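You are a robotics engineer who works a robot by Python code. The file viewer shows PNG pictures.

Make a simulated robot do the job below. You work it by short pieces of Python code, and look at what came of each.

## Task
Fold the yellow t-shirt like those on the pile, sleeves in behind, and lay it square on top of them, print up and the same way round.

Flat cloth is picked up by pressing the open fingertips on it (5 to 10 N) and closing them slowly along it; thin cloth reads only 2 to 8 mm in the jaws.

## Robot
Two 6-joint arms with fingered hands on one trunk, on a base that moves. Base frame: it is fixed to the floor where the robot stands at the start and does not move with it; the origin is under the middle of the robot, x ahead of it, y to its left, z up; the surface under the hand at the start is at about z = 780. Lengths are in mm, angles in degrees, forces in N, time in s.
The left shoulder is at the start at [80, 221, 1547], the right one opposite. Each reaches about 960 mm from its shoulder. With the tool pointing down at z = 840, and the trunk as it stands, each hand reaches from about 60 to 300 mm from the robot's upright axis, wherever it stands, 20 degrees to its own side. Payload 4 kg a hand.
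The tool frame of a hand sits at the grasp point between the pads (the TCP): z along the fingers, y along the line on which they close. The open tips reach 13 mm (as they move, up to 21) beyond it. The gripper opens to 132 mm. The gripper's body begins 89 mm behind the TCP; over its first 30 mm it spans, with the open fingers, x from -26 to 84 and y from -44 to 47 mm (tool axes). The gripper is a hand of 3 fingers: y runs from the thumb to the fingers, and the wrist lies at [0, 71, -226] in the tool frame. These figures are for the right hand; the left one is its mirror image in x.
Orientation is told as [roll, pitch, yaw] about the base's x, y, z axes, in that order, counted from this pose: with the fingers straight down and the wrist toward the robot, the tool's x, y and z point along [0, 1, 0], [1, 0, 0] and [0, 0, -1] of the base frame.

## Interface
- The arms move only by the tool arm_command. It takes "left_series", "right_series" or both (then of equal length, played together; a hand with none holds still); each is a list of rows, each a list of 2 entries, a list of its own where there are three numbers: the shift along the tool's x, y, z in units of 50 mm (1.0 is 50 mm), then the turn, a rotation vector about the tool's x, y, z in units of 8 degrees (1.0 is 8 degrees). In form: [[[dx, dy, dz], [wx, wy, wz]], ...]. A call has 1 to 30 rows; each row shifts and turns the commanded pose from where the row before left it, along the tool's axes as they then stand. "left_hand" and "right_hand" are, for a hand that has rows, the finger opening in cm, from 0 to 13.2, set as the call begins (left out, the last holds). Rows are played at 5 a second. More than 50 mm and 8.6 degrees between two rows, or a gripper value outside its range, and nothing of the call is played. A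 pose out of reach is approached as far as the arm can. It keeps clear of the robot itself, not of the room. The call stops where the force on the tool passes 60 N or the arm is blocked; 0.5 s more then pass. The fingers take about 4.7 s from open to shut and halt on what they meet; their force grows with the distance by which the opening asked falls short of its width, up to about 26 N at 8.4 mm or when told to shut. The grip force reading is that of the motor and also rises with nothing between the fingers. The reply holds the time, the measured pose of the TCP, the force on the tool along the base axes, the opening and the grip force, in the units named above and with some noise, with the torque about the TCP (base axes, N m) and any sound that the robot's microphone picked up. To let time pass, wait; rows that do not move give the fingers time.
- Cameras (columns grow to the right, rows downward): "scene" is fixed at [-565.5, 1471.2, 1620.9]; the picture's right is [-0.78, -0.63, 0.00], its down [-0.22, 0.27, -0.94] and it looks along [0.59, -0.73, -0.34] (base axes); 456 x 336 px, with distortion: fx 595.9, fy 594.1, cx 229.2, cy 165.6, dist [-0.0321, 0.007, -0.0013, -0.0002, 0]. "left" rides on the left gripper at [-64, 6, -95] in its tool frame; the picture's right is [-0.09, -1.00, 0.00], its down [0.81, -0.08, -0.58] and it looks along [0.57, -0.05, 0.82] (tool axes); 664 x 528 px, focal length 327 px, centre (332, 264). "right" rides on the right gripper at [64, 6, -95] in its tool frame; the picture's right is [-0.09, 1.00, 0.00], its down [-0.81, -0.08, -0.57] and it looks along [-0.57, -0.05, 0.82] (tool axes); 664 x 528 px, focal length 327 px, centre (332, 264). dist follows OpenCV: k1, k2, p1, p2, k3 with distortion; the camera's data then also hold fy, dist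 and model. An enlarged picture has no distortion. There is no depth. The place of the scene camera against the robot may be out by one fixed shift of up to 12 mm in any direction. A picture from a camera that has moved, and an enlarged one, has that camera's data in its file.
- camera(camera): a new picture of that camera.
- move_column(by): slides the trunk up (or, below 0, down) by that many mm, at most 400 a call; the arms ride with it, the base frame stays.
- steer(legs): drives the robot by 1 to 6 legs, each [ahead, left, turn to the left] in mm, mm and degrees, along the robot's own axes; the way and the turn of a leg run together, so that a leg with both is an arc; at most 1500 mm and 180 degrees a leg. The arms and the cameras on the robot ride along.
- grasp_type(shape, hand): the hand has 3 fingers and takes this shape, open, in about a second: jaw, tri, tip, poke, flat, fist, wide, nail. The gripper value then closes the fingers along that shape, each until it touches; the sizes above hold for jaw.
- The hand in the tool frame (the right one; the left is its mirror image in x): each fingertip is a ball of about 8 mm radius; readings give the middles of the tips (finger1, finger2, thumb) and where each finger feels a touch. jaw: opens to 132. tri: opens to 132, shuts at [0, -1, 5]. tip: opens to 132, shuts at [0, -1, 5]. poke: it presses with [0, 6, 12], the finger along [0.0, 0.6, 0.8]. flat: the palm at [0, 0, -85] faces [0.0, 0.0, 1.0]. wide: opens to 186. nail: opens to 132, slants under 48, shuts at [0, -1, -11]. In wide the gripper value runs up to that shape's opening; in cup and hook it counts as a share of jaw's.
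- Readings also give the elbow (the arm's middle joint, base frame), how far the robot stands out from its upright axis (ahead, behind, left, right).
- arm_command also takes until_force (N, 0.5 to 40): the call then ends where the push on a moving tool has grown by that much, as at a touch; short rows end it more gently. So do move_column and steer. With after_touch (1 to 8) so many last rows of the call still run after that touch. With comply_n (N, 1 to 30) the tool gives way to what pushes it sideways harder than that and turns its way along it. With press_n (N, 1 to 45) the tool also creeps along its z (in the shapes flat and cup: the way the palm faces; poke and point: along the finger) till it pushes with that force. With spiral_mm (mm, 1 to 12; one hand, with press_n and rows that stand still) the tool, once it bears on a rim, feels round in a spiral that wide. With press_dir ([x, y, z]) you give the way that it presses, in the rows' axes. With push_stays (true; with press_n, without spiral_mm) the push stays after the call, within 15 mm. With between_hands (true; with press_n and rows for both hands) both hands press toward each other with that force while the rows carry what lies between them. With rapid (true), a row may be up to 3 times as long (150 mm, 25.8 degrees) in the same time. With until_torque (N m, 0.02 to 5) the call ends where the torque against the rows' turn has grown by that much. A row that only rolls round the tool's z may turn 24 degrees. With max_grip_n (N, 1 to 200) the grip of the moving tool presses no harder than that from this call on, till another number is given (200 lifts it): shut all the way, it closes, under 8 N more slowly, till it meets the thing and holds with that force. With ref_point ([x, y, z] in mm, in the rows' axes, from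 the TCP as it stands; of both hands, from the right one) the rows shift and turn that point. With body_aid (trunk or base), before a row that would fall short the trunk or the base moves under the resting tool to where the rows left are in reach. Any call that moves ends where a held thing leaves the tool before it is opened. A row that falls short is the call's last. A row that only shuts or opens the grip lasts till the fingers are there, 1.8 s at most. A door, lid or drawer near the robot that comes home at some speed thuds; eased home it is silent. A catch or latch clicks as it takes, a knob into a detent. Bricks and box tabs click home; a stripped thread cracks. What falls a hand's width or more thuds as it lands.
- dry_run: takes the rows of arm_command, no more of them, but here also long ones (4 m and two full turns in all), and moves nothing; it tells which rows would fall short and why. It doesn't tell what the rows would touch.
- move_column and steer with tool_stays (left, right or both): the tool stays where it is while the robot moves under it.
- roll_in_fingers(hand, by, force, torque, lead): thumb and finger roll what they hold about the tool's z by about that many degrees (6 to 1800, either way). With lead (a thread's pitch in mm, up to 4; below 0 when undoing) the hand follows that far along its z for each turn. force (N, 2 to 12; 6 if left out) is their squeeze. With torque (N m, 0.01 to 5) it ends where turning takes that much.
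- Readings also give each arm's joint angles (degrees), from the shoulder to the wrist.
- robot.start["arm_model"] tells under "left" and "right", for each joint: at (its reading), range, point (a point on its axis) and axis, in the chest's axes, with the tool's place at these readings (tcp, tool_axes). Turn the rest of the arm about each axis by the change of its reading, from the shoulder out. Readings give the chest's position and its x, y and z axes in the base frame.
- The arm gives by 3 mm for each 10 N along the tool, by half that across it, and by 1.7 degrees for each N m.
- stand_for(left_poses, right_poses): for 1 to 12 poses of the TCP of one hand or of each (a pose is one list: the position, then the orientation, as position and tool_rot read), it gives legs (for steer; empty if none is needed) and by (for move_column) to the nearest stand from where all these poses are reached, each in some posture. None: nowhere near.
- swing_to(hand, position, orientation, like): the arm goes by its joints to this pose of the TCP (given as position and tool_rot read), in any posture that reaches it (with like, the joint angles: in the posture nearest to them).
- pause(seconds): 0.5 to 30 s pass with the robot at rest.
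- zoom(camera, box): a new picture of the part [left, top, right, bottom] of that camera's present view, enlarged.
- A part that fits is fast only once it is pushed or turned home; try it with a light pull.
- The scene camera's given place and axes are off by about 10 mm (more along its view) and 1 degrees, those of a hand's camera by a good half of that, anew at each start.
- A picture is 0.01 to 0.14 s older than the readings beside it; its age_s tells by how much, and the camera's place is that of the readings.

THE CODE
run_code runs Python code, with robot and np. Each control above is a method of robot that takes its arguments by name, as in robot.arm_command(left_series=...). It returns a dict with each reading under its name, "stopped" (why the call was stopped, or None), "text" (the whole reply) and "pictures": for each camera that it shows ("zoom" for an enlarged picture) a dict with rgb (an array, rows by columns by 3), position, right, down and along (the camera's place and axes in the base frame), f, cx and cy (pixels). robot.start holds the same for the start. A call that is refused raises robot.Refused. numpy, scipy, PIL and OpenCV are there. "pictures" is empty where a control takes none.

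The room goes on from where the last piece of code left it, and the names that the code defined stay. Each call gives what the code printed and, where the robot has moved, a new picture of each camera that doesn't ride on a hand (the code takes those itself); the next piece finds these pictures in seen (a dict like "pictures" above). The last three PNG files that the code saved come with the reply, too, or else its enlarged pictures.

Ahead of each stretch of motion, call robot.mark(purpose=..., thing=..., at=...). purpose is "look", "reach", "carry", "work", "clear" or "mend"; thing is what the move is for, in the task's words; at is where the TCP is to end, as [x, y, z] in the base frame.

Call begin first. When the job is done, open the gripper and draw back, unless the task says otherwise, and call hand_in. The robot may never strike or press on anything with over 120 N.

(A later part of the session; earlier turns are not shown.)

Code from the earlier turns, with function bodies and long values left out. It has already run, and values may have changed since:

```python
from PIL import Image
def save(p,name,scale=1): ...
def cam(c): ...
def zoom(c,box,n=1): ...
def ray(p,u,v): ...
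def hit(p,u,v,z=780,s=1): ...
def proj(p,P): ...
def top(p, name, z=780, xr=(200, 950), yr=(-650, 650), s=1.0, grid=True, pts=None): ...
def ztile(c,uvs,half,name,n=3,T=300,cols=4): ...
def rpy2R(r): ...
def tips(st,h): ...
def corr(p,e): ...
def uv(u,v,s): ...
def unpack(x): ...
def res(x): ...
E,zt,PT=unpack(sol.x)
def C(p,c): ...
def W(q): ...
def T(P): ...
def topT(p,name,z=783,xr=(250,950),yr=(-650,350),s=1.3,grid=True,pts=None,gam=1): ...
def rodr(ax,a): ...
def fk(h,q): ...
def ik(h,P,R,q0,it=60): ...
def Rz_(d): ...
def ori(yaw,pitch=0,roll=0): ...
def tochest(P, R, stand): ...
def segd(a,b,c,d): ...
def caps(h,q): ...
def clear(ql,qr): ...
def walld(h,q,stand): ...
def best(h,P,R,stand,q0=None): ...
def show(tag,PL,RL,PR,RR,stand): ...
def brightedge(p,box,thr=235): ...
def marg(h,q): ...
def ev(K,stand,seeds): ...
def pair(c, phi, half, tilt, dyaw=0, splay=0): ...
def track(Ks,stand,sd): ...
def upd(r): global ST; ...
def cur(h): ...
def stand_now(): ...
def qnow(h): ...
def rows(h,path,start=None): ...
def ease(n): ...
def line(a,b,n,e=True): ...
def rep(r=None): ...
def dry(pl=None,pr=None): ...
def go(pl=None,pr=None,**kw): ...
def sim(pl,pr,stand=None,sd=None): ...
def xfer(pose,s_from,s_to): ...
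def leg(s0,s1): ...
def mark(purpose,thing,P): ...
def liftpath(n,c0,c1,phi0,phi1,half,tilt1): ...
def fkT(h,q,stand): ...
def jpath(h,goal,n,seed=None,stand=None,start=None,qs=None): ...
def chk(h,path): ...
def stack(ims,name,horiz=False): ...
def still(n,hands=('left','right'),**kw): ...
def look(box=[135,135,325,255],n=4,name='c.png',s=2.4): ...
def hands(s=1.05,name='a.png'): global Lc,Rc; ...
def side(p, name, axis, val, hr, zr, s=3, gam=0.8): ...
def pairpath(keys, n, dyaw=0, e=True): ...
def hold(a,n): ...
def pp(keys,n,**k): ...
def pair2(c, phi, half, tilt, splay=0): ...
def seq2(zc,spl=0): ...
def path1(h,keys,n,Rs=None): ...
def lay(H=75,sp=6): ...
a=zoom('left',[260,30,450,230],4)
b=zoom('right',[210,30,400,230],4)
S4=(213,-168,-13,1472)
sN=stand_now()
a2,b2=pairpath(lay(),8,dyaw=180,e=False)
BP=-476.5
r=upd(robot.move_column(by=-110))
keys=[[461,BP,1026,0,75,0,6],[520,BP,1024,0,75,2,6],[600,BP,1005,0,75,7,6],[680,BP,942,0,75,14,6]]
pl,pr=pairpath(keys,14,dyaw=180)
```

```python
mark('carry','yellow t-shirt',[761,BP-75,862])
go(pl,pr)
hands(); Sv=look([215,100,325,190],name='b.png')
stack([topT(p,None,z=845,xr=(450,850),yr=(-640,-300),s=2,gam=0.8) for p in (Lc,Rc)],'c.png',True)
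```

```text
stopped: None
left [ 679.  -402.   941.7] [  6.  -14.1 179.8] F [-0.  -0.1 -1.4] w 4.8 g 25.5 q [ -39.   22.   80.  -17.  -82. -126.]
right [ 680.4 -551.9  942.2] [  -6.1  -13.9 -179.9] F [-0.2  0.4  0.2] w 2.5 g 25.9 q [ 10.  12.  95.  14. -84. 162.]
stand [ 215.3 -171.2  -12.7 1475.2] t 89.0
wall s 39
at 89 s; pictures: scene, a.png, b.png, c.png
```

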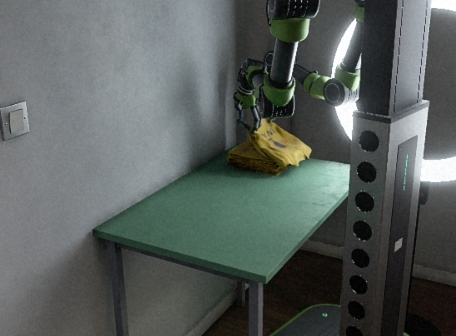

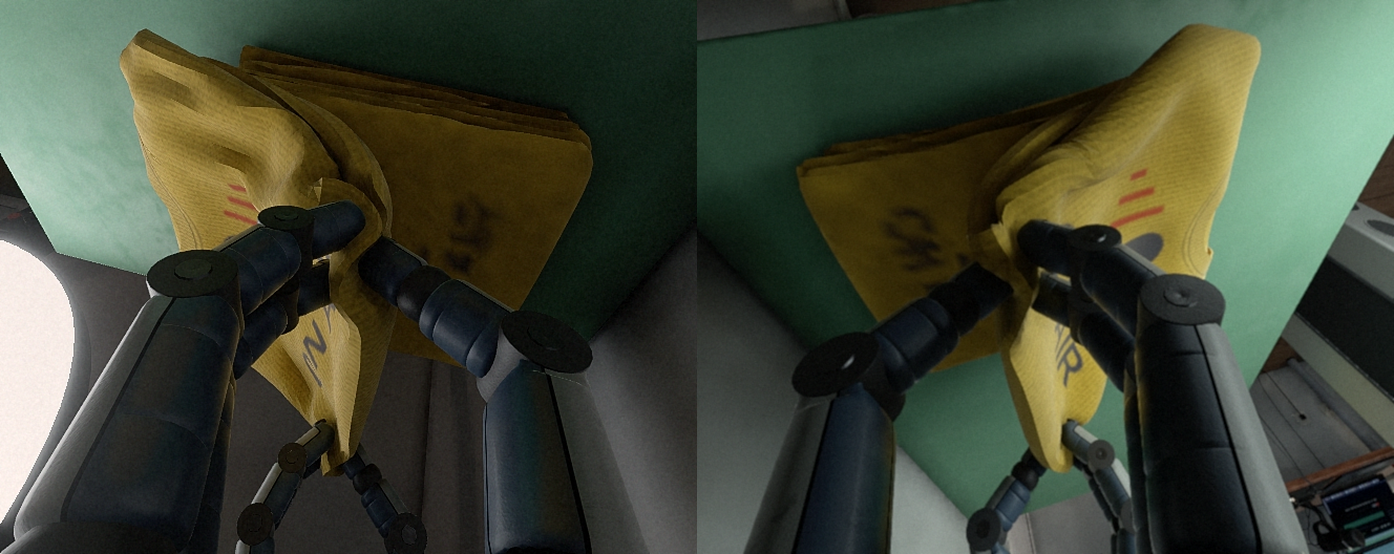

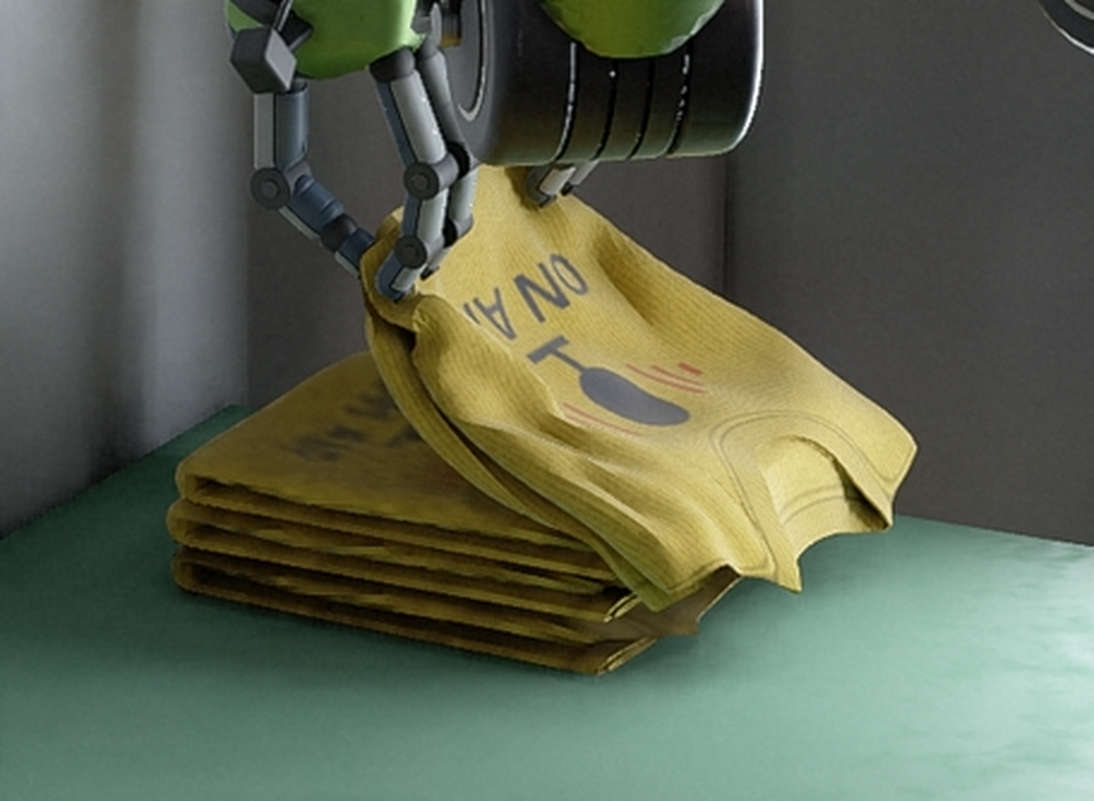

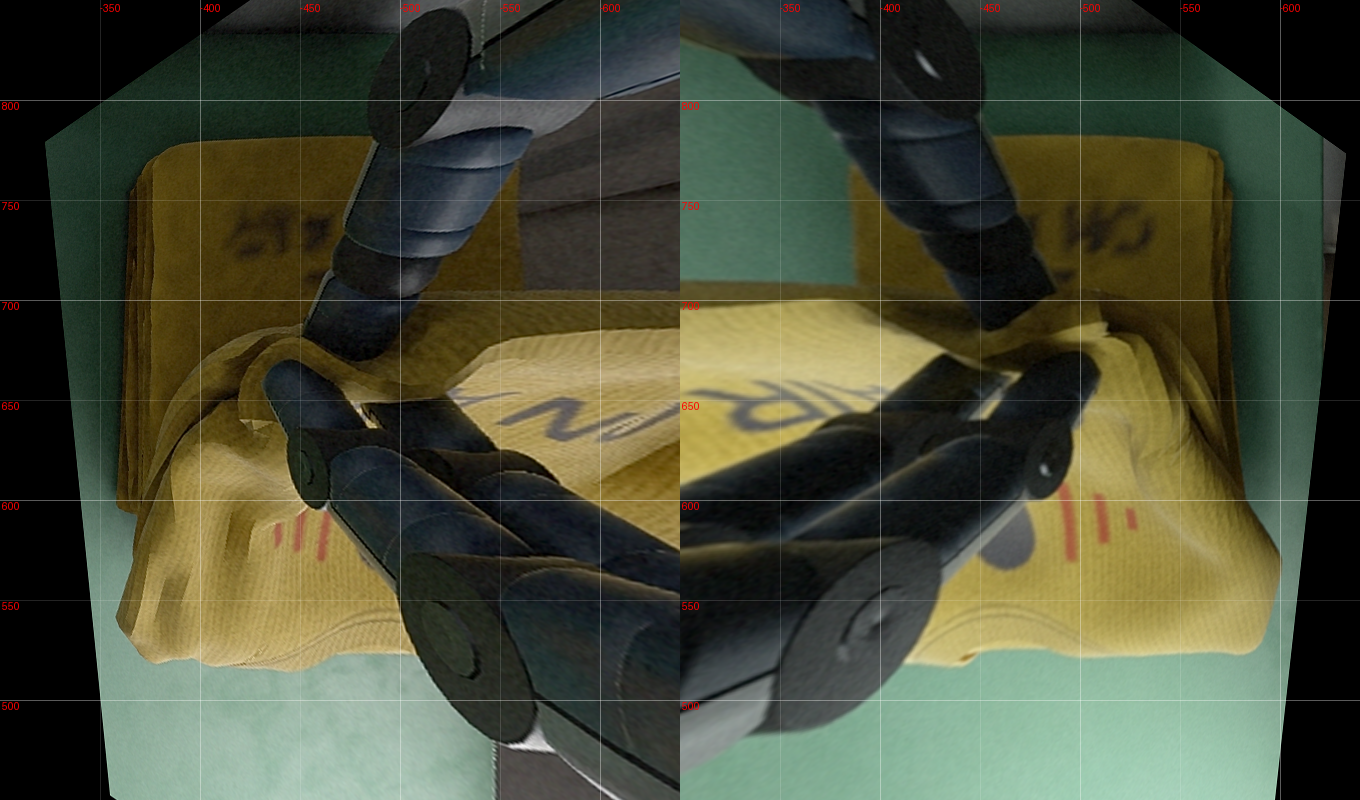

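```python
keys=[[679.7,BP-.4,942,0,75,14,6],[712,BP,914,0,75,17,6],[738,BP,890,0,75,20,6],[760,BP,868,0,75,22,6]]
pl,pr=pairpath(keys,9,dyaw=180); sim(pl,pr)
go(pl,pr)
hands(); Sv=look([215,110,315,185],name='b.png')
stack([topT(p,None,z=850,xr=(450,850),yr=(-640,-300),s=2,gam=0.8) for p in (Lc,Rc)],'c.png',True)
```

```text
marg [9, 9, 9, 9, 9, 8, 8, 8, 9] 
clr [56, 56, 55, 55, 55, 54, 54, 54, 54] 
wall [118, 108, 96, 82, 68, 55, 43, 34, 28] [ -30.   39.   38.  -10.  -62. -131.] [  5.  30.  54.  11. -69. 163.]
stopped: None
left [ 761.  -402.1  868.1] [  6.1 -21.8 179.9] F [-1.   0.1  0. ] w 4.8 g 25.9 q [ -30.   40.   39.  -10.  -62. -130.]
right [ 759.6 -551.3  868.4] [ -6.  -21.8 180. ] F [-1.  -0.   1.7] w 2.6 g 26.2 q [  5.  30.  55.  11. -69. 163.]
stand [ 215.3 -171.2  -12.7 1475.2] t 91.9
wall s 27
at 92 s; pictures: scene, a.png, b.png, c.png
```

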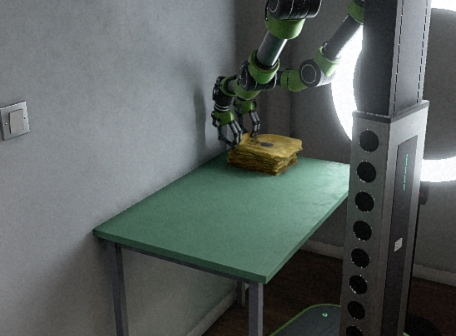

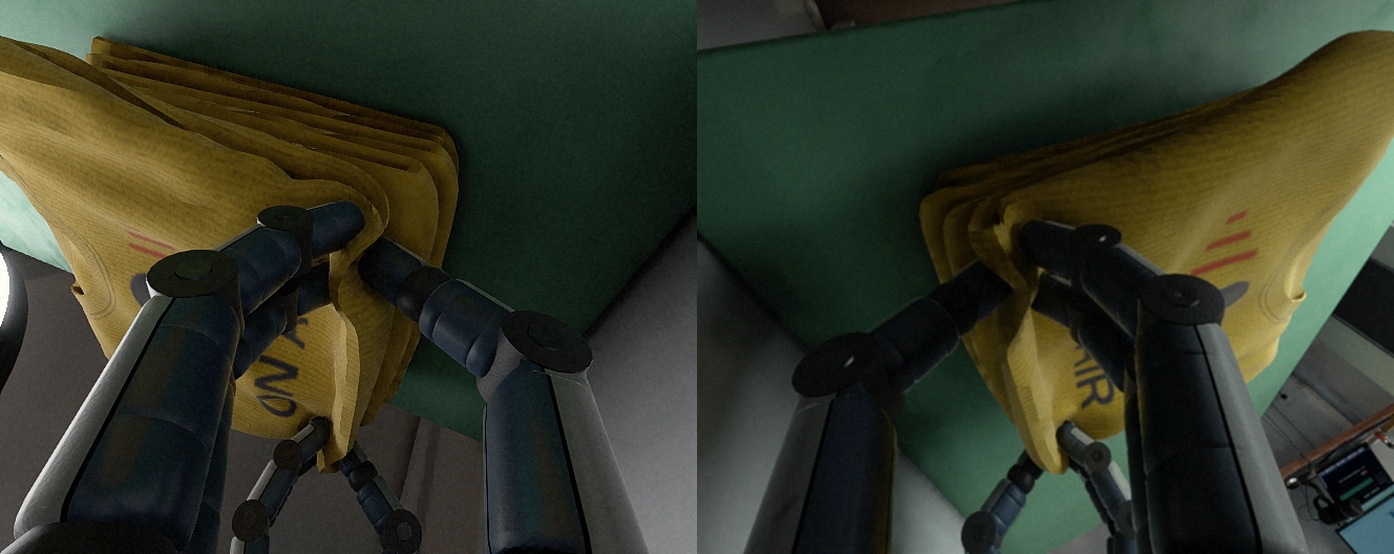

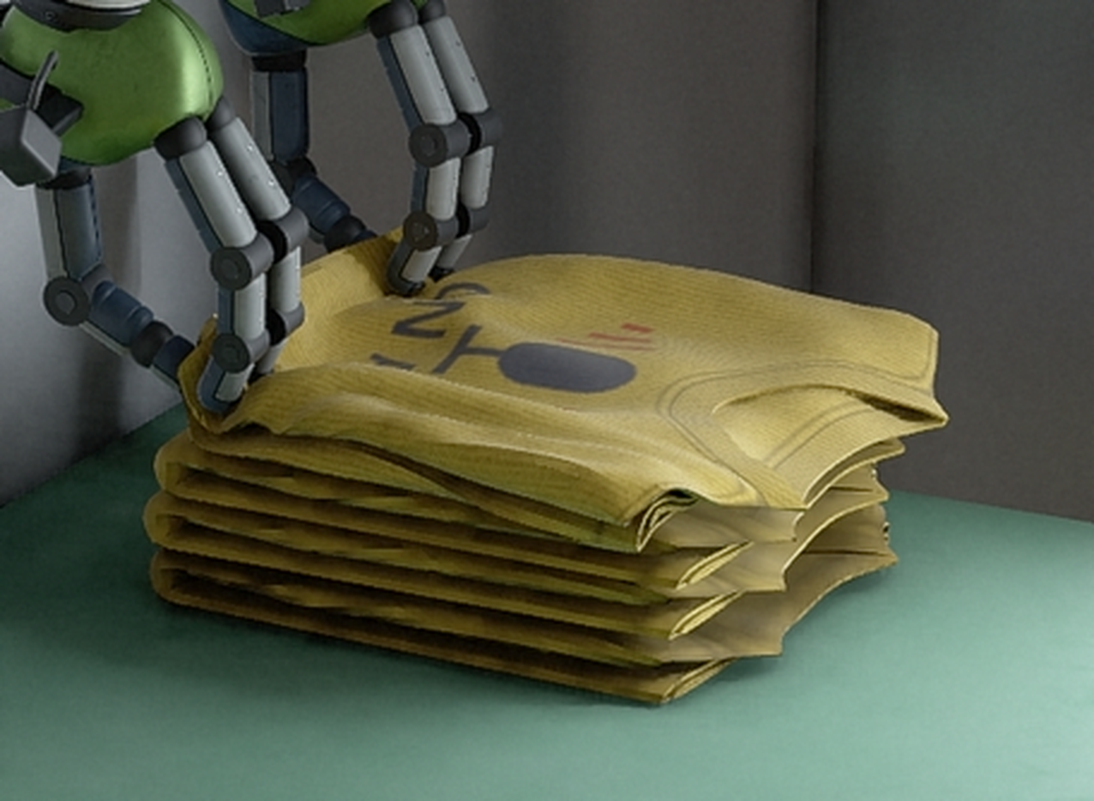

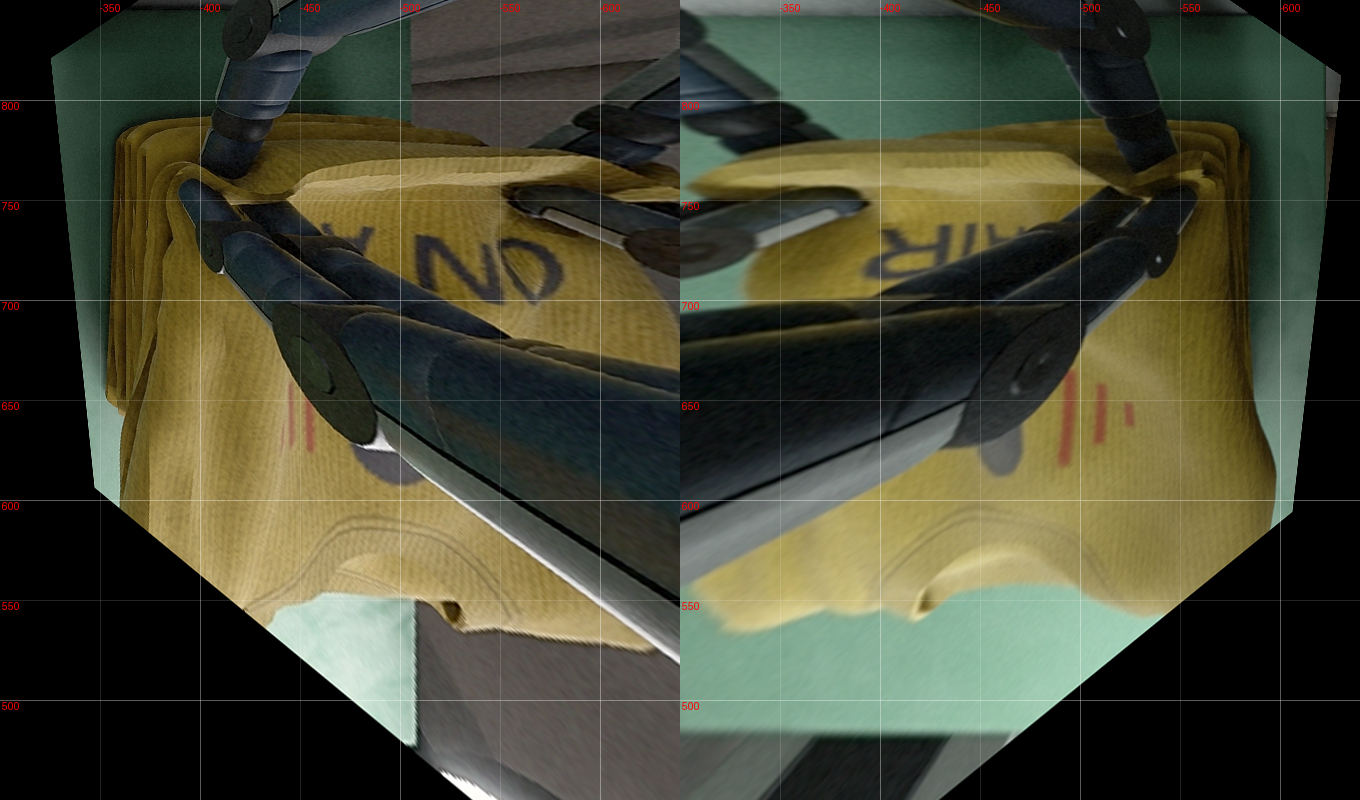

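```python
pl,pr=pairpath([[760.3,BP,868.2,0,74.7,22,6],[769,BP,863,0,74.7,21,6]],3,dyaw=180); sim(pl,pr)
go(pl,pr)
mark('clear','yellow t-shirt',[715,BP-80,985])
a1,b1=pairpath([[769,BP,863,0,74.7,21,6],[779,BP,866,0,74.7,17,6]],5,dyaw=180,e=False)
a2,b2=pairpath([[779,BP,866,0,74.7,17,6],[781,BP,885,0,75,14,6],[770,BP,925,0,77,11,6],[715,BP,985,0,80,6,6]],10,dyaw=180)
pl,pr=a1+a2,b1+b2; sim(pl,pr)
d=robot.dry_run(left_series=rows('left',pl),right_series=rows('right',pr)); print(d['text'][:200])
assert 'every row' in d['text']
go(pl,pr,left_hand=3.0,right_hand=3.0)
hands(); Sv=look([215,115,315,188],name='b.png')
stack([topT(p,None,z=858,xr=(480,850),yr=(-640,-300),s=2,gam=0.7) for p in (Lc,Rc)],'c.png',True)
```

```text
marg [8, 9, 9] 
clr [54, 54, 54] 
wall [26, 23, 21] [ -30.   41.   34.  -11.  -59. -130.] [  5.  32.  51.  11. -66. 163.]
stopped: None
left [ 768.3 -401.5  863.8] [   6.2  -21.3 -179.7] F [-2.6 -0.4  2.8] w 5.0 g 26.1 q [ -30.   41.   35.  -11.  -59. -130.]
right [ 768.2 -551.2  864.5] [ -5.9 -21.4 180. ] F [-3.3  0.1  6.3] w 2.6 g 26.3 q [  5.  32.  51.  11. -67. 163.]
stand [ 215.3 -171.2  -12.7 1475.3] t 93.1
wall s 14
marg [9, 9, 9, 10, 10, 10, 10, 9, 9, 9, 9, 9, 9, 9, 9] 
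clr [54, 54, 54, 54, 55, 55, 55, 56, 58, 59, 61, 62, 63, 64, 65] 
wall [21, 20, 20, 20, 19, 21, 24, 29, 37, 46, 58, 72, 85, 97, 107] [ -38.   22.   86.  -23.  -82. -129.] [ 10.  14.  98.  17. -82. 162.]
every row is in reach
left fingertips at the last pose, as now bent (base frame): [[765.0, -261.0, 977.0], [767.0, -284.0, 982.0], [782.0, -270.0, 981.0]]
right fingertips at the last pose, as now ben
stopped: None
left [ 714.7 -395.7  983.7] [  5.9  -5.6 180. ] F [ 0.9  0.  -1.6] w 30.2 g 0.1 q [ -38.   22.   86.  -23.  -82. -129.]
right [ 714.9 -556.7  982.3] [  -6.1   -5.9 -179.9] F [-0.   0.5  0.6] w 30.9 g 0.1 q [ 10.  14.  98.  17. -82. 162.]
stand [ 215.3 -171.2  -12.7 1475.2] t 96.6
wall s 16
at 97 s; pictures: scene, a.png, b.png, c.png
```

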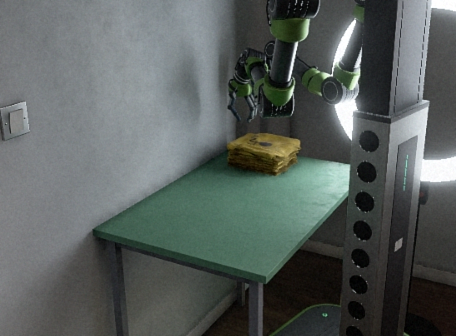

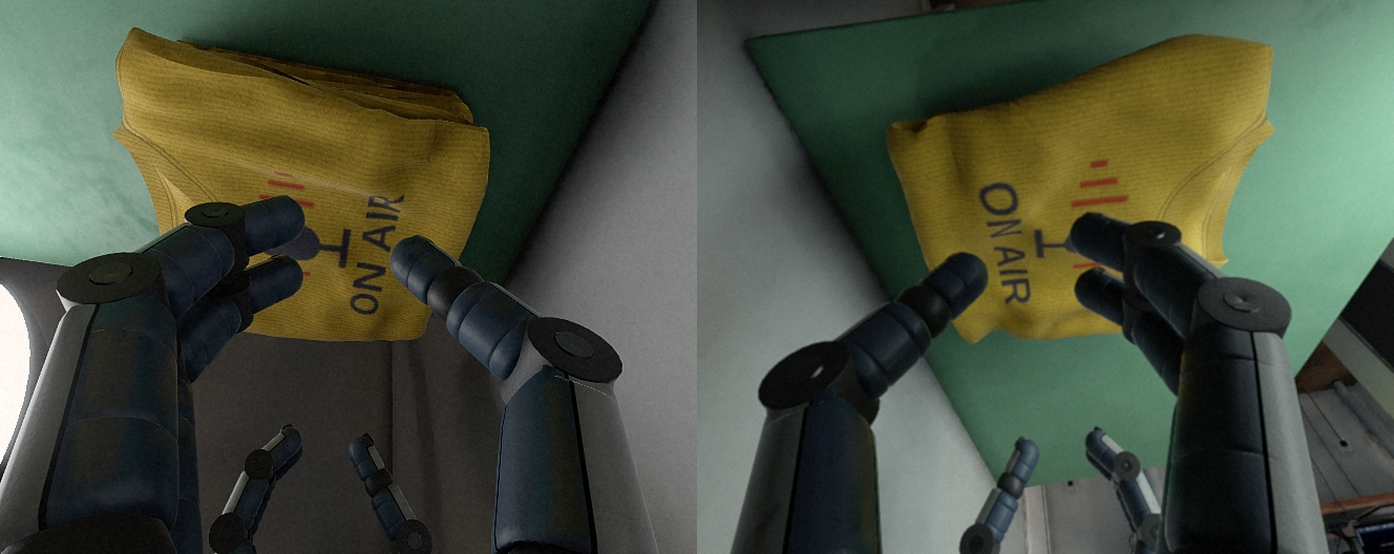

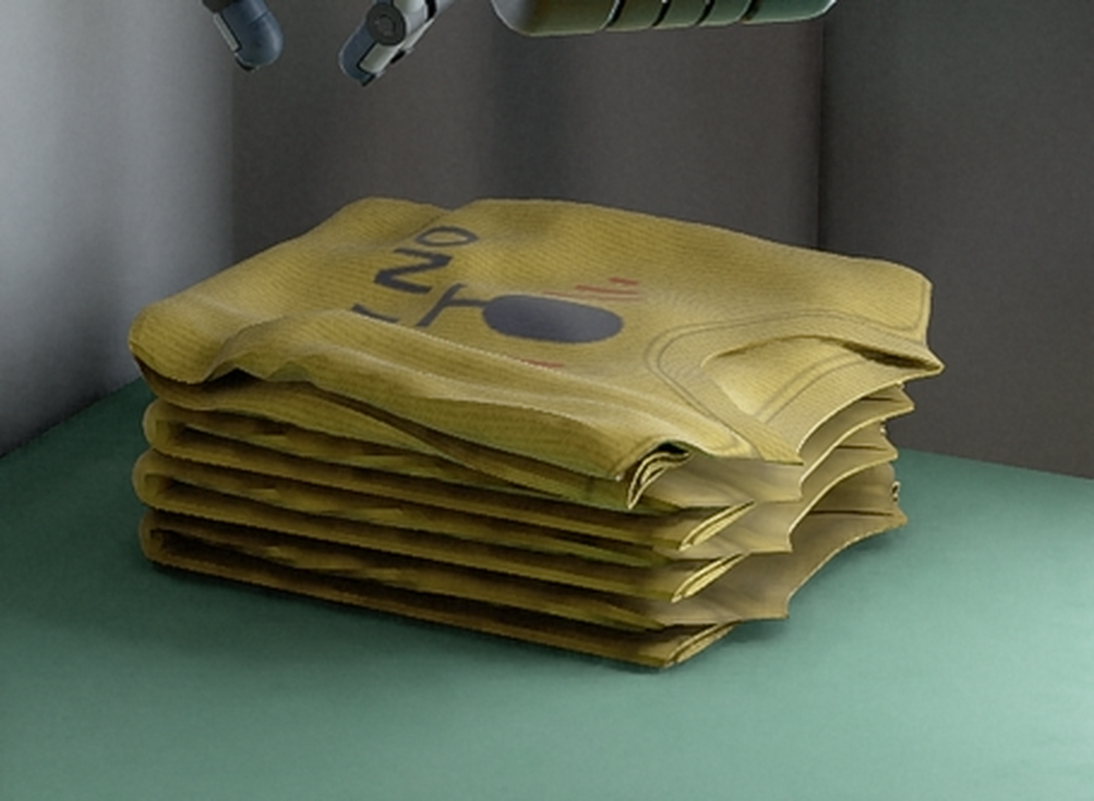

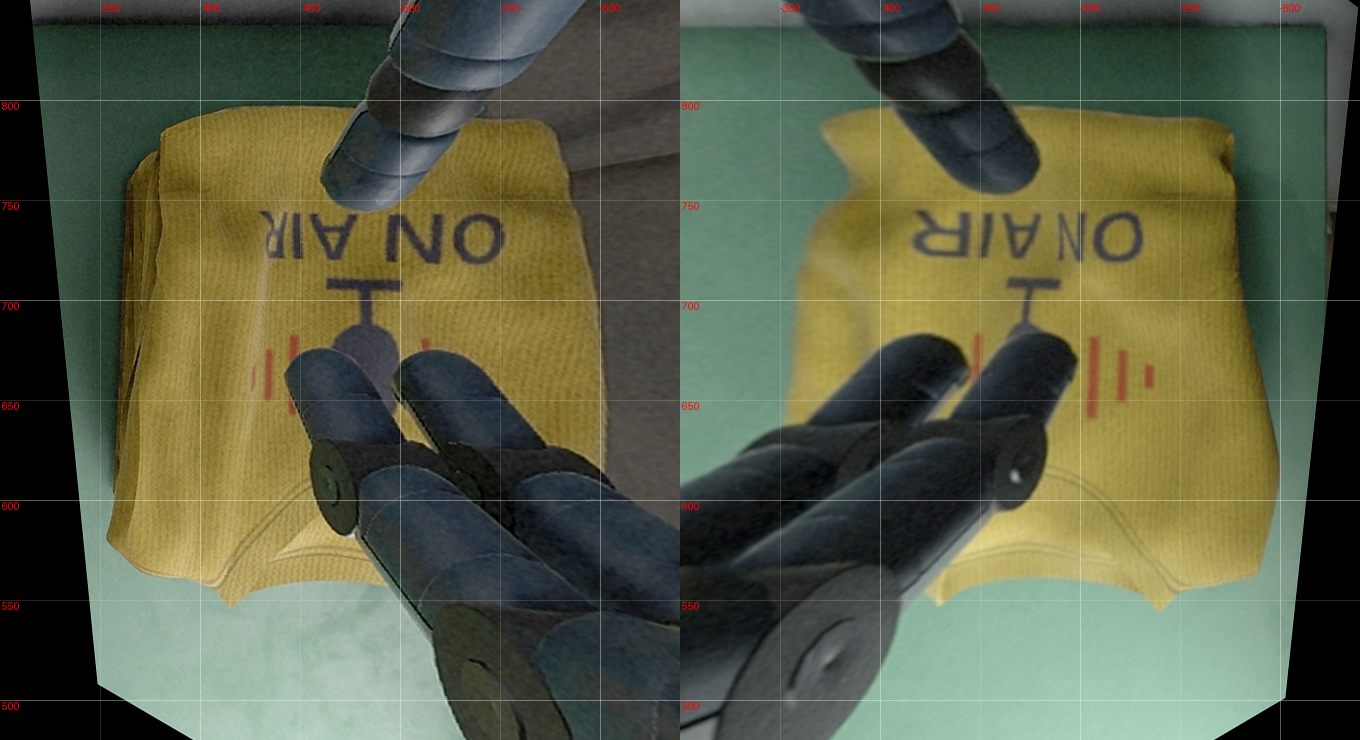

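```python
Lz=C(zoom('left',[90,10,490,330],5),'L'); Rz2=C(zoom('right',[160,10,570,330],5),'R')
stack([Image.fromarray((255*(p['rgb']/255)**0.6).astype(np.uint8)) for p in (Lz,Rz2)],'a.png',True)
p=look([258,136,304,172],n=10,name='b.png',s=2.6)
print(T(Lc['position']),T(Rc['position']))
stack([topT(q,None,z=845,xr=(480,850),yr=(-640,-300),s=2,gam=0.7) for q in (Lz,Rz2)],'c.png',True)
```

```text
[ 718.51402568 -322.03631592 1075.97637656] [ 711.19651896 -633.21235328 1073.45482702]
at 97 s; pictures: a.png, b.png, c.png
```

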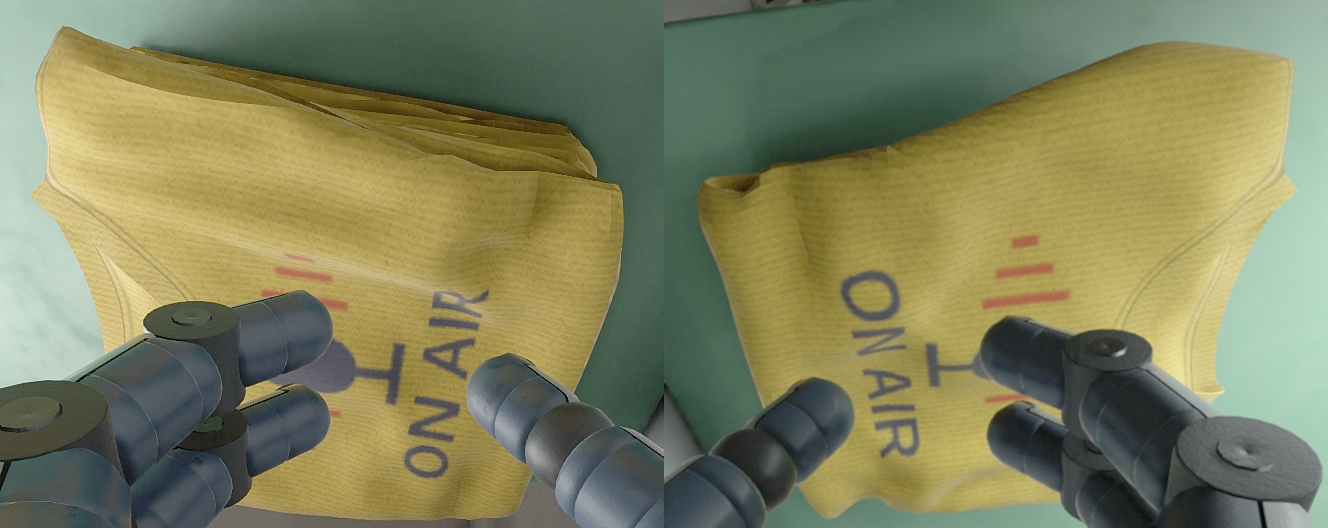

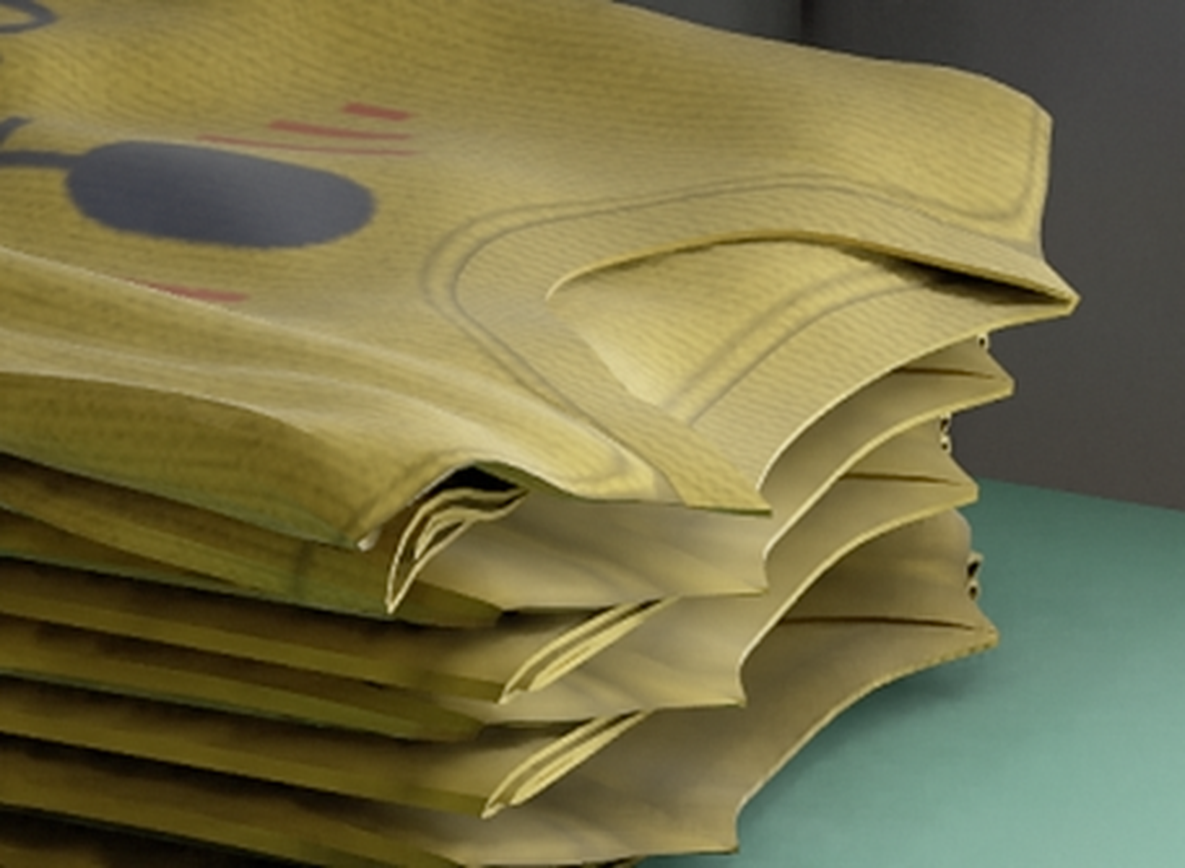

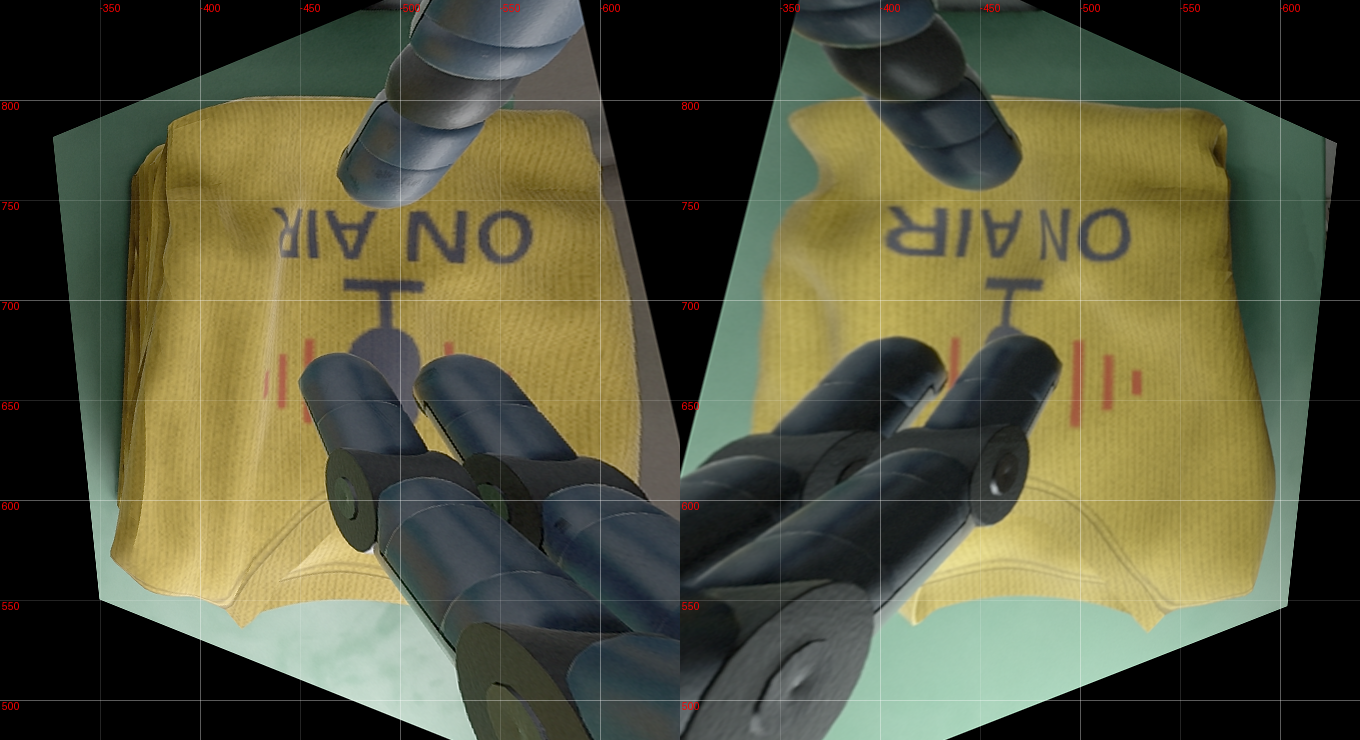

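```python
RLs=pair2([0,0,0],0,75,0,4)[1]; RRs=Rz_(6)@pair2([0,0,0],0,75,0,4)[3]
pl=path1('left',[cur('left')[0],[665,-352,940],[622,-327,885],[612,-325,853]],11,RLs)
pr=path1('right',[cur('right')[0],[672,-604,945],[634,-628,895],[624,-630,867]],11,RRs)
pl2=line(pl[-1],([612,-358,845],RLs),7); pr2=line(pr[-1],([624,-594,849],RRs),7)
sim(pl+pl2,pr+pr2)
d=robot.dry_run(left_series=rows('left',pl+pl2),right_series=rows('right',pr+pr2)); print(d['text'][:400])
assert 'every row' in d['text']
mark('work','yellow t-shirt',[624,-594,849])
go(pl+pl2,pr+pr2,left_hand=5.5,right_hand=5.5)
hands(); Sv=look([222,120,315,188],name='b.png')
```

```text
marg [11, 13, 16, 19, 22, 26, 30, 33, 36, 38, 39, 39, 39, 39, 38, 38, 37, 37] 
clr [78, 91, 104, 116, 125, 133, 138, 140, 140, 140, 140, 136, 131, 125, 117, 110, 105, 100] 
wall [113, 121, 132, 143, 156, 169, 182, 193, 201, 206, 210, 210, 210, 210, 210, 210, 210, 210] [ -49.    6.   84.  -35.  -70. -110.] [ 22.  -1.  93.  30. -65. 134.]
every row is in reach
left fingertips at the last pose, as now bent (base frame): [[639.0, -243.0, 839.0], [643.0, -267.0, 841.0], [687.0, -247.0, 841.0]]
right fingertips at the last pose, as now bent (base frame): [[696.0, -498.0, 843.0], [690.0, -475.0, 845.0], [738.0, -474.0, 845.0]]
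stopped: None
left [ 611.2 -356.   845.4] [  3.9  -0.4 179.9] F [ 0.4  5.8 -0.3] w 55.0 g 0.0 q [ -49.    6.   84.  -35.  -70. -111.]
right [ 624.7 -595.   850.3] [  -3.9    0.  -174.1] F [-0.1 -3.3  1.2] w 54.7 g 0.0 q [ 22.  -0.  93.  30. -65. 135.]
stand [ 215.3 -171.1  -12.7 1475.3] t 100.6
wall s 11
at 101 s; pictures: scene, a.png, b.png
```

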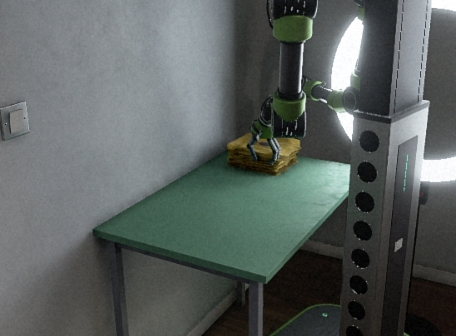

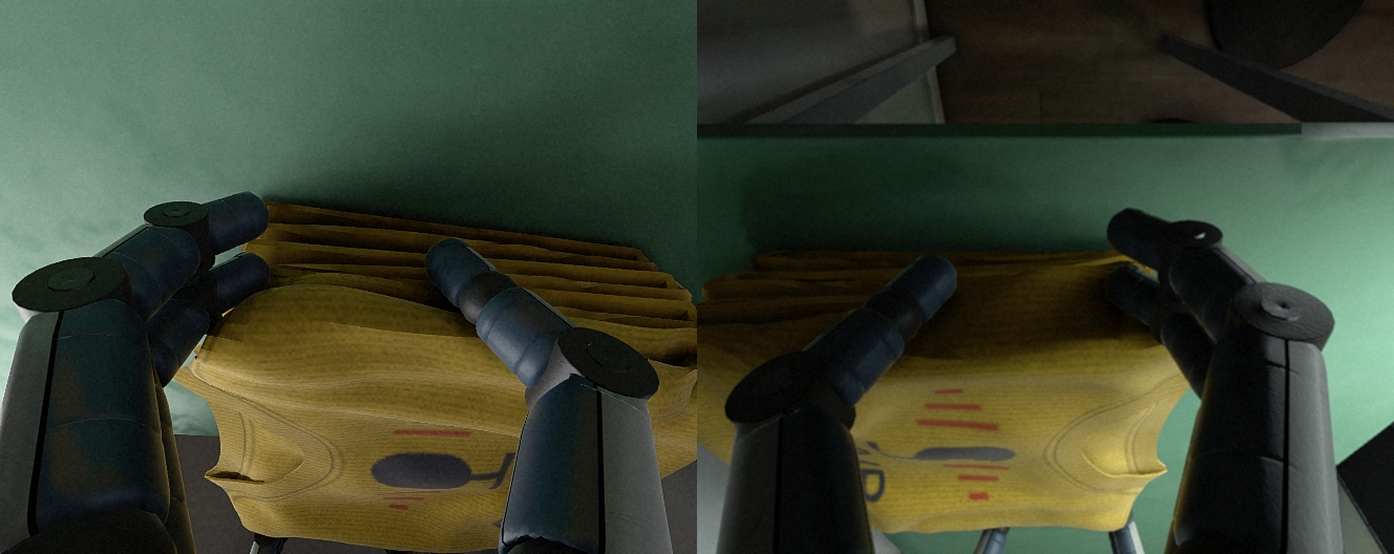

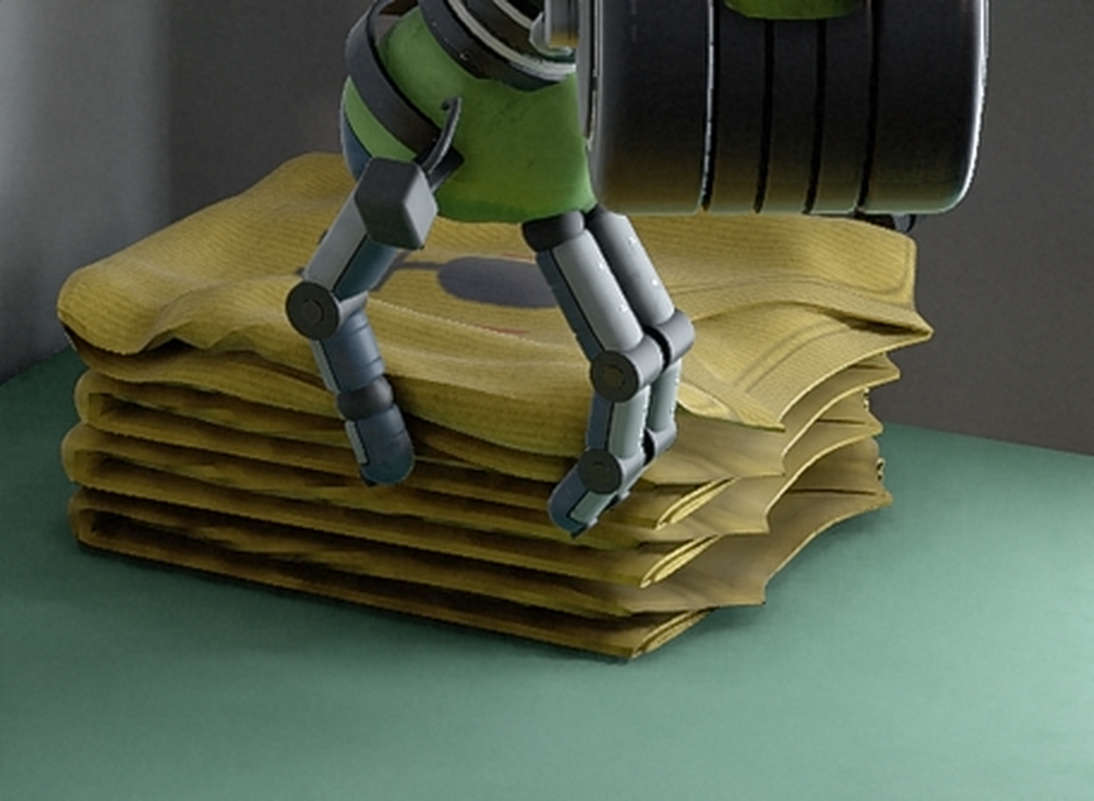

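```python
mark('clear','yellow t-shirt',[610,-610,1010])
K=pair2([610,BP,1010],0,130,0,3)
pl=path1('left',[cur('left')[0],[611,-340,848],[610,-326,880],[610,-330,950],K[0]],11,K[1])
pr=path1('right',[cur('right')[0],[624,-612,853],[622,-625,885],[616,-622,950],K[2]],11,K[3])
sim(pl,pr)
d=robot.dry_run(left_series=rows('left',pl),right_series=rows('right',pr)); print(d['text'][:200])
assert 'every row' in d['text']
go(pl,pr,left_hand=11,right_hand=11)
hands(); Sv=look([215,115,315,188],name='b.png')
Lz=C(zoom('left',[150,40,550,360],4),'L'); Rz2=C(zoom('right',[110,40,510,360],4),'R')
stack([topT(p,None,z=850,xr=(480,850),yr=(-640,-300),s=2,gam=0.7) for p in (Lz,Rz2)],'c.png',True)
```

```text
marg [38, 38, 37, 35, 33, 30, 28, 26, 24, 22, 21] 
clr [115, 125, 132, 132, 130, 129, 128, 125, 121, 116, 113] 
wall [209, 210, 211, 212, 214, 216, 219, 220, 222, 223, 225] [ -49.    8.  110.  -33.  -93. -127.] [ 23.   1. 118.  24. -87. 151.]
every row is in reach
left fingertips at the last pose, as now bent (base frame): [[623.0, -236.0, 1004.0], [627.0, -260.0, 1005.0], [696.0, -236.0, 1006.0]]
right fingertips at the last pose, as now 
stopped: None
left [ 609.8 -349.2 1009.9] [  3.2   0.2 179.9] F [ 0.7  0.6 -2.4] w 111.0 g 0.0 q [ -49.    9.  109.  -33.  -93. -126.]
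right [ 609.1 -605.7 1008.5] [  -3.2    0.2 -179.8] F [-0.4  0.3 -0.3] w 109.6 g 0.1 q [ 24.   1. 118.  25. -86. 150.]
stand [ 215.3 -171.2  -12.7 1475.2] t 103.5
wall s 7
at 103 s; pictures: scene, a.png, b.png, c.png
```

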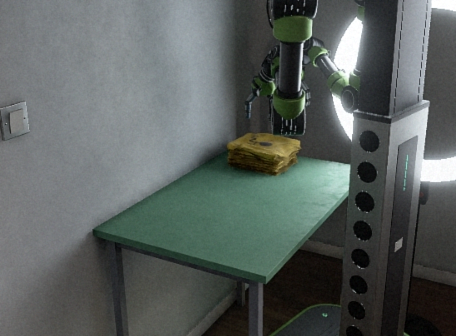

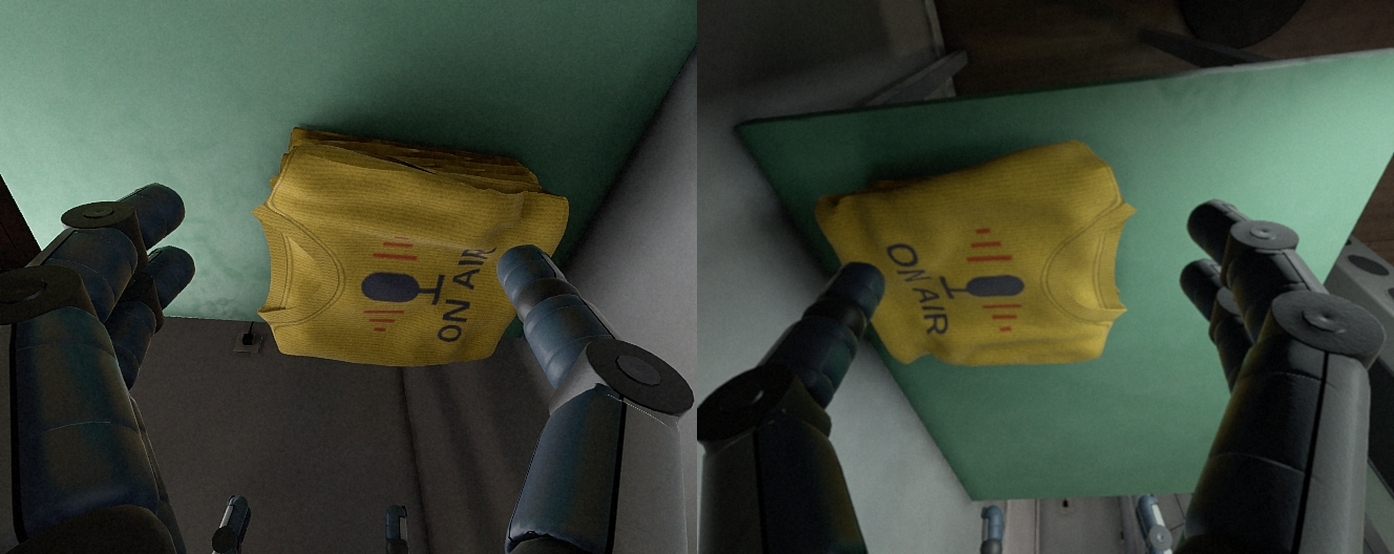

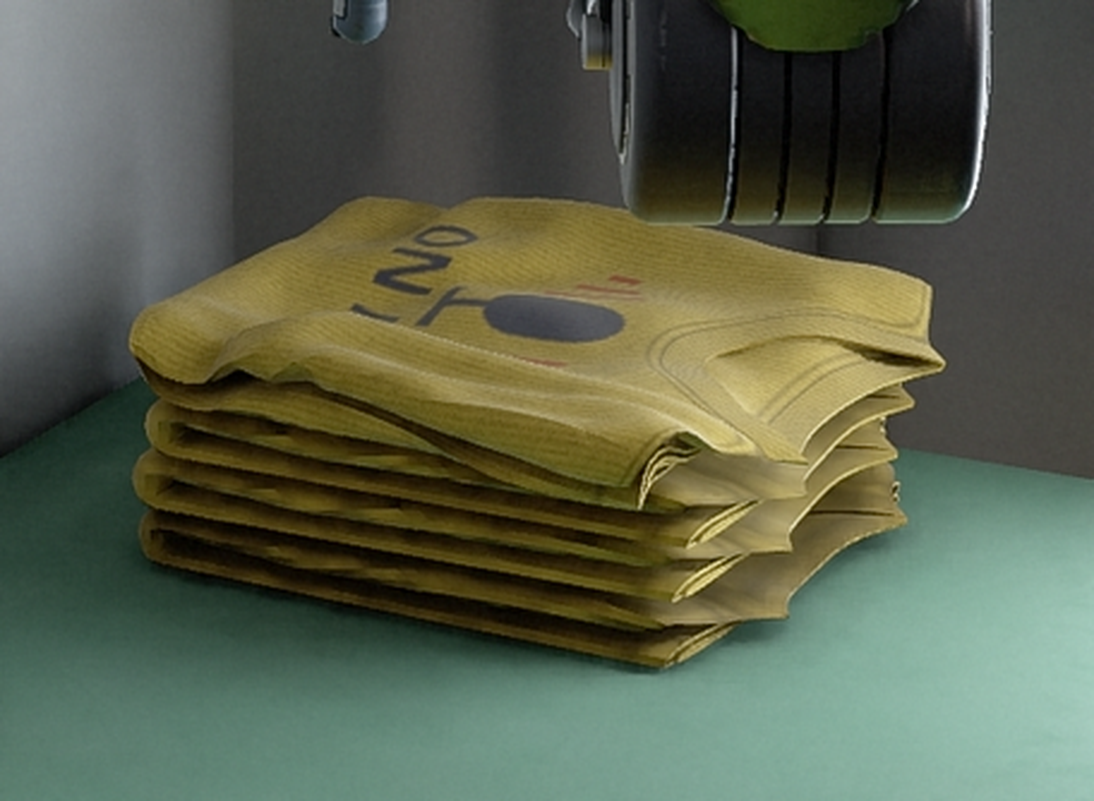

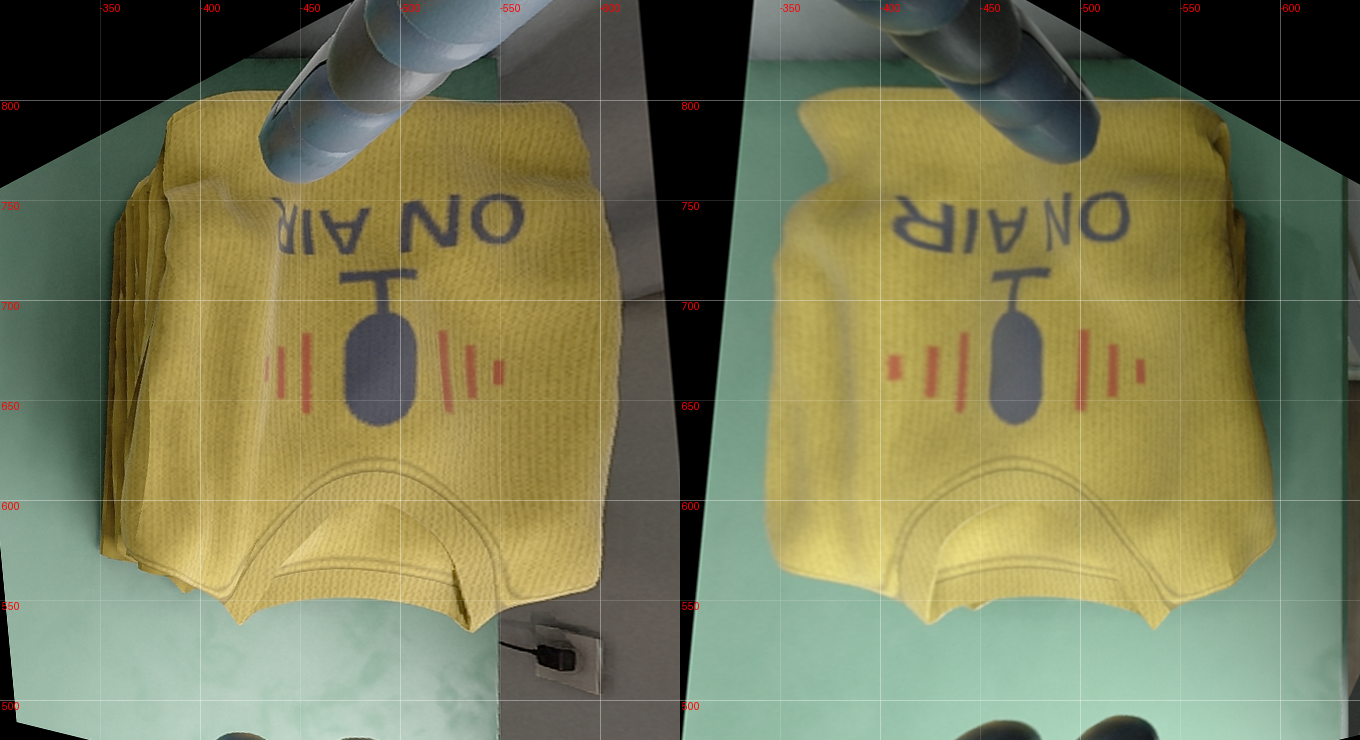

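```python
mark('clear','yellow t-shirt',[609,-606,1105])
r=upd(robot.move_column(by=100)); rep(r)
hands(); Sv=look([215,115,315,188],name='b.png')
Lz=C(zoom('left',[200,40,500,280],4),'L'); Rz2=C(zoom('right',[160,40,460,280],4),'R')
stack([topT(p,None,z=850,xr=(480,850),yr=(-640,-300),s=2,gam=0.7) for p in (Lz,Rz2)],'c.png',True)
print('pile bottom corner now',T(hit(Sv,*uv(666,667,2.4),z=783)).round(),'at start',T(PT['pb']).round())
```

```text
stopped: None
left [ 610.  -348.9 1108.8] [  3.1   0.2 179.9] F [ 0.6  0.1 -2.3] w 111.0 g 0.1 q [ -49.    9.  109.  -33.  -93. -126.]
right [ 609.  -605.2 1107.7] [-3.200e+00  1.000e-01 -1.798e+02] F [-0.3  0.6 -0.6] w 109.6 g 0.1 q [ 24.   1. 118.  25. -86. 150.]
stand [ 215.3 -171.2  -12.7 1574.8] t 105.1
pile bottom corner now [ 566. -367.  783.] at start [ 567. -367.  783.]
at 105 s; pictures: scene, a.png, b.png, c.png
```

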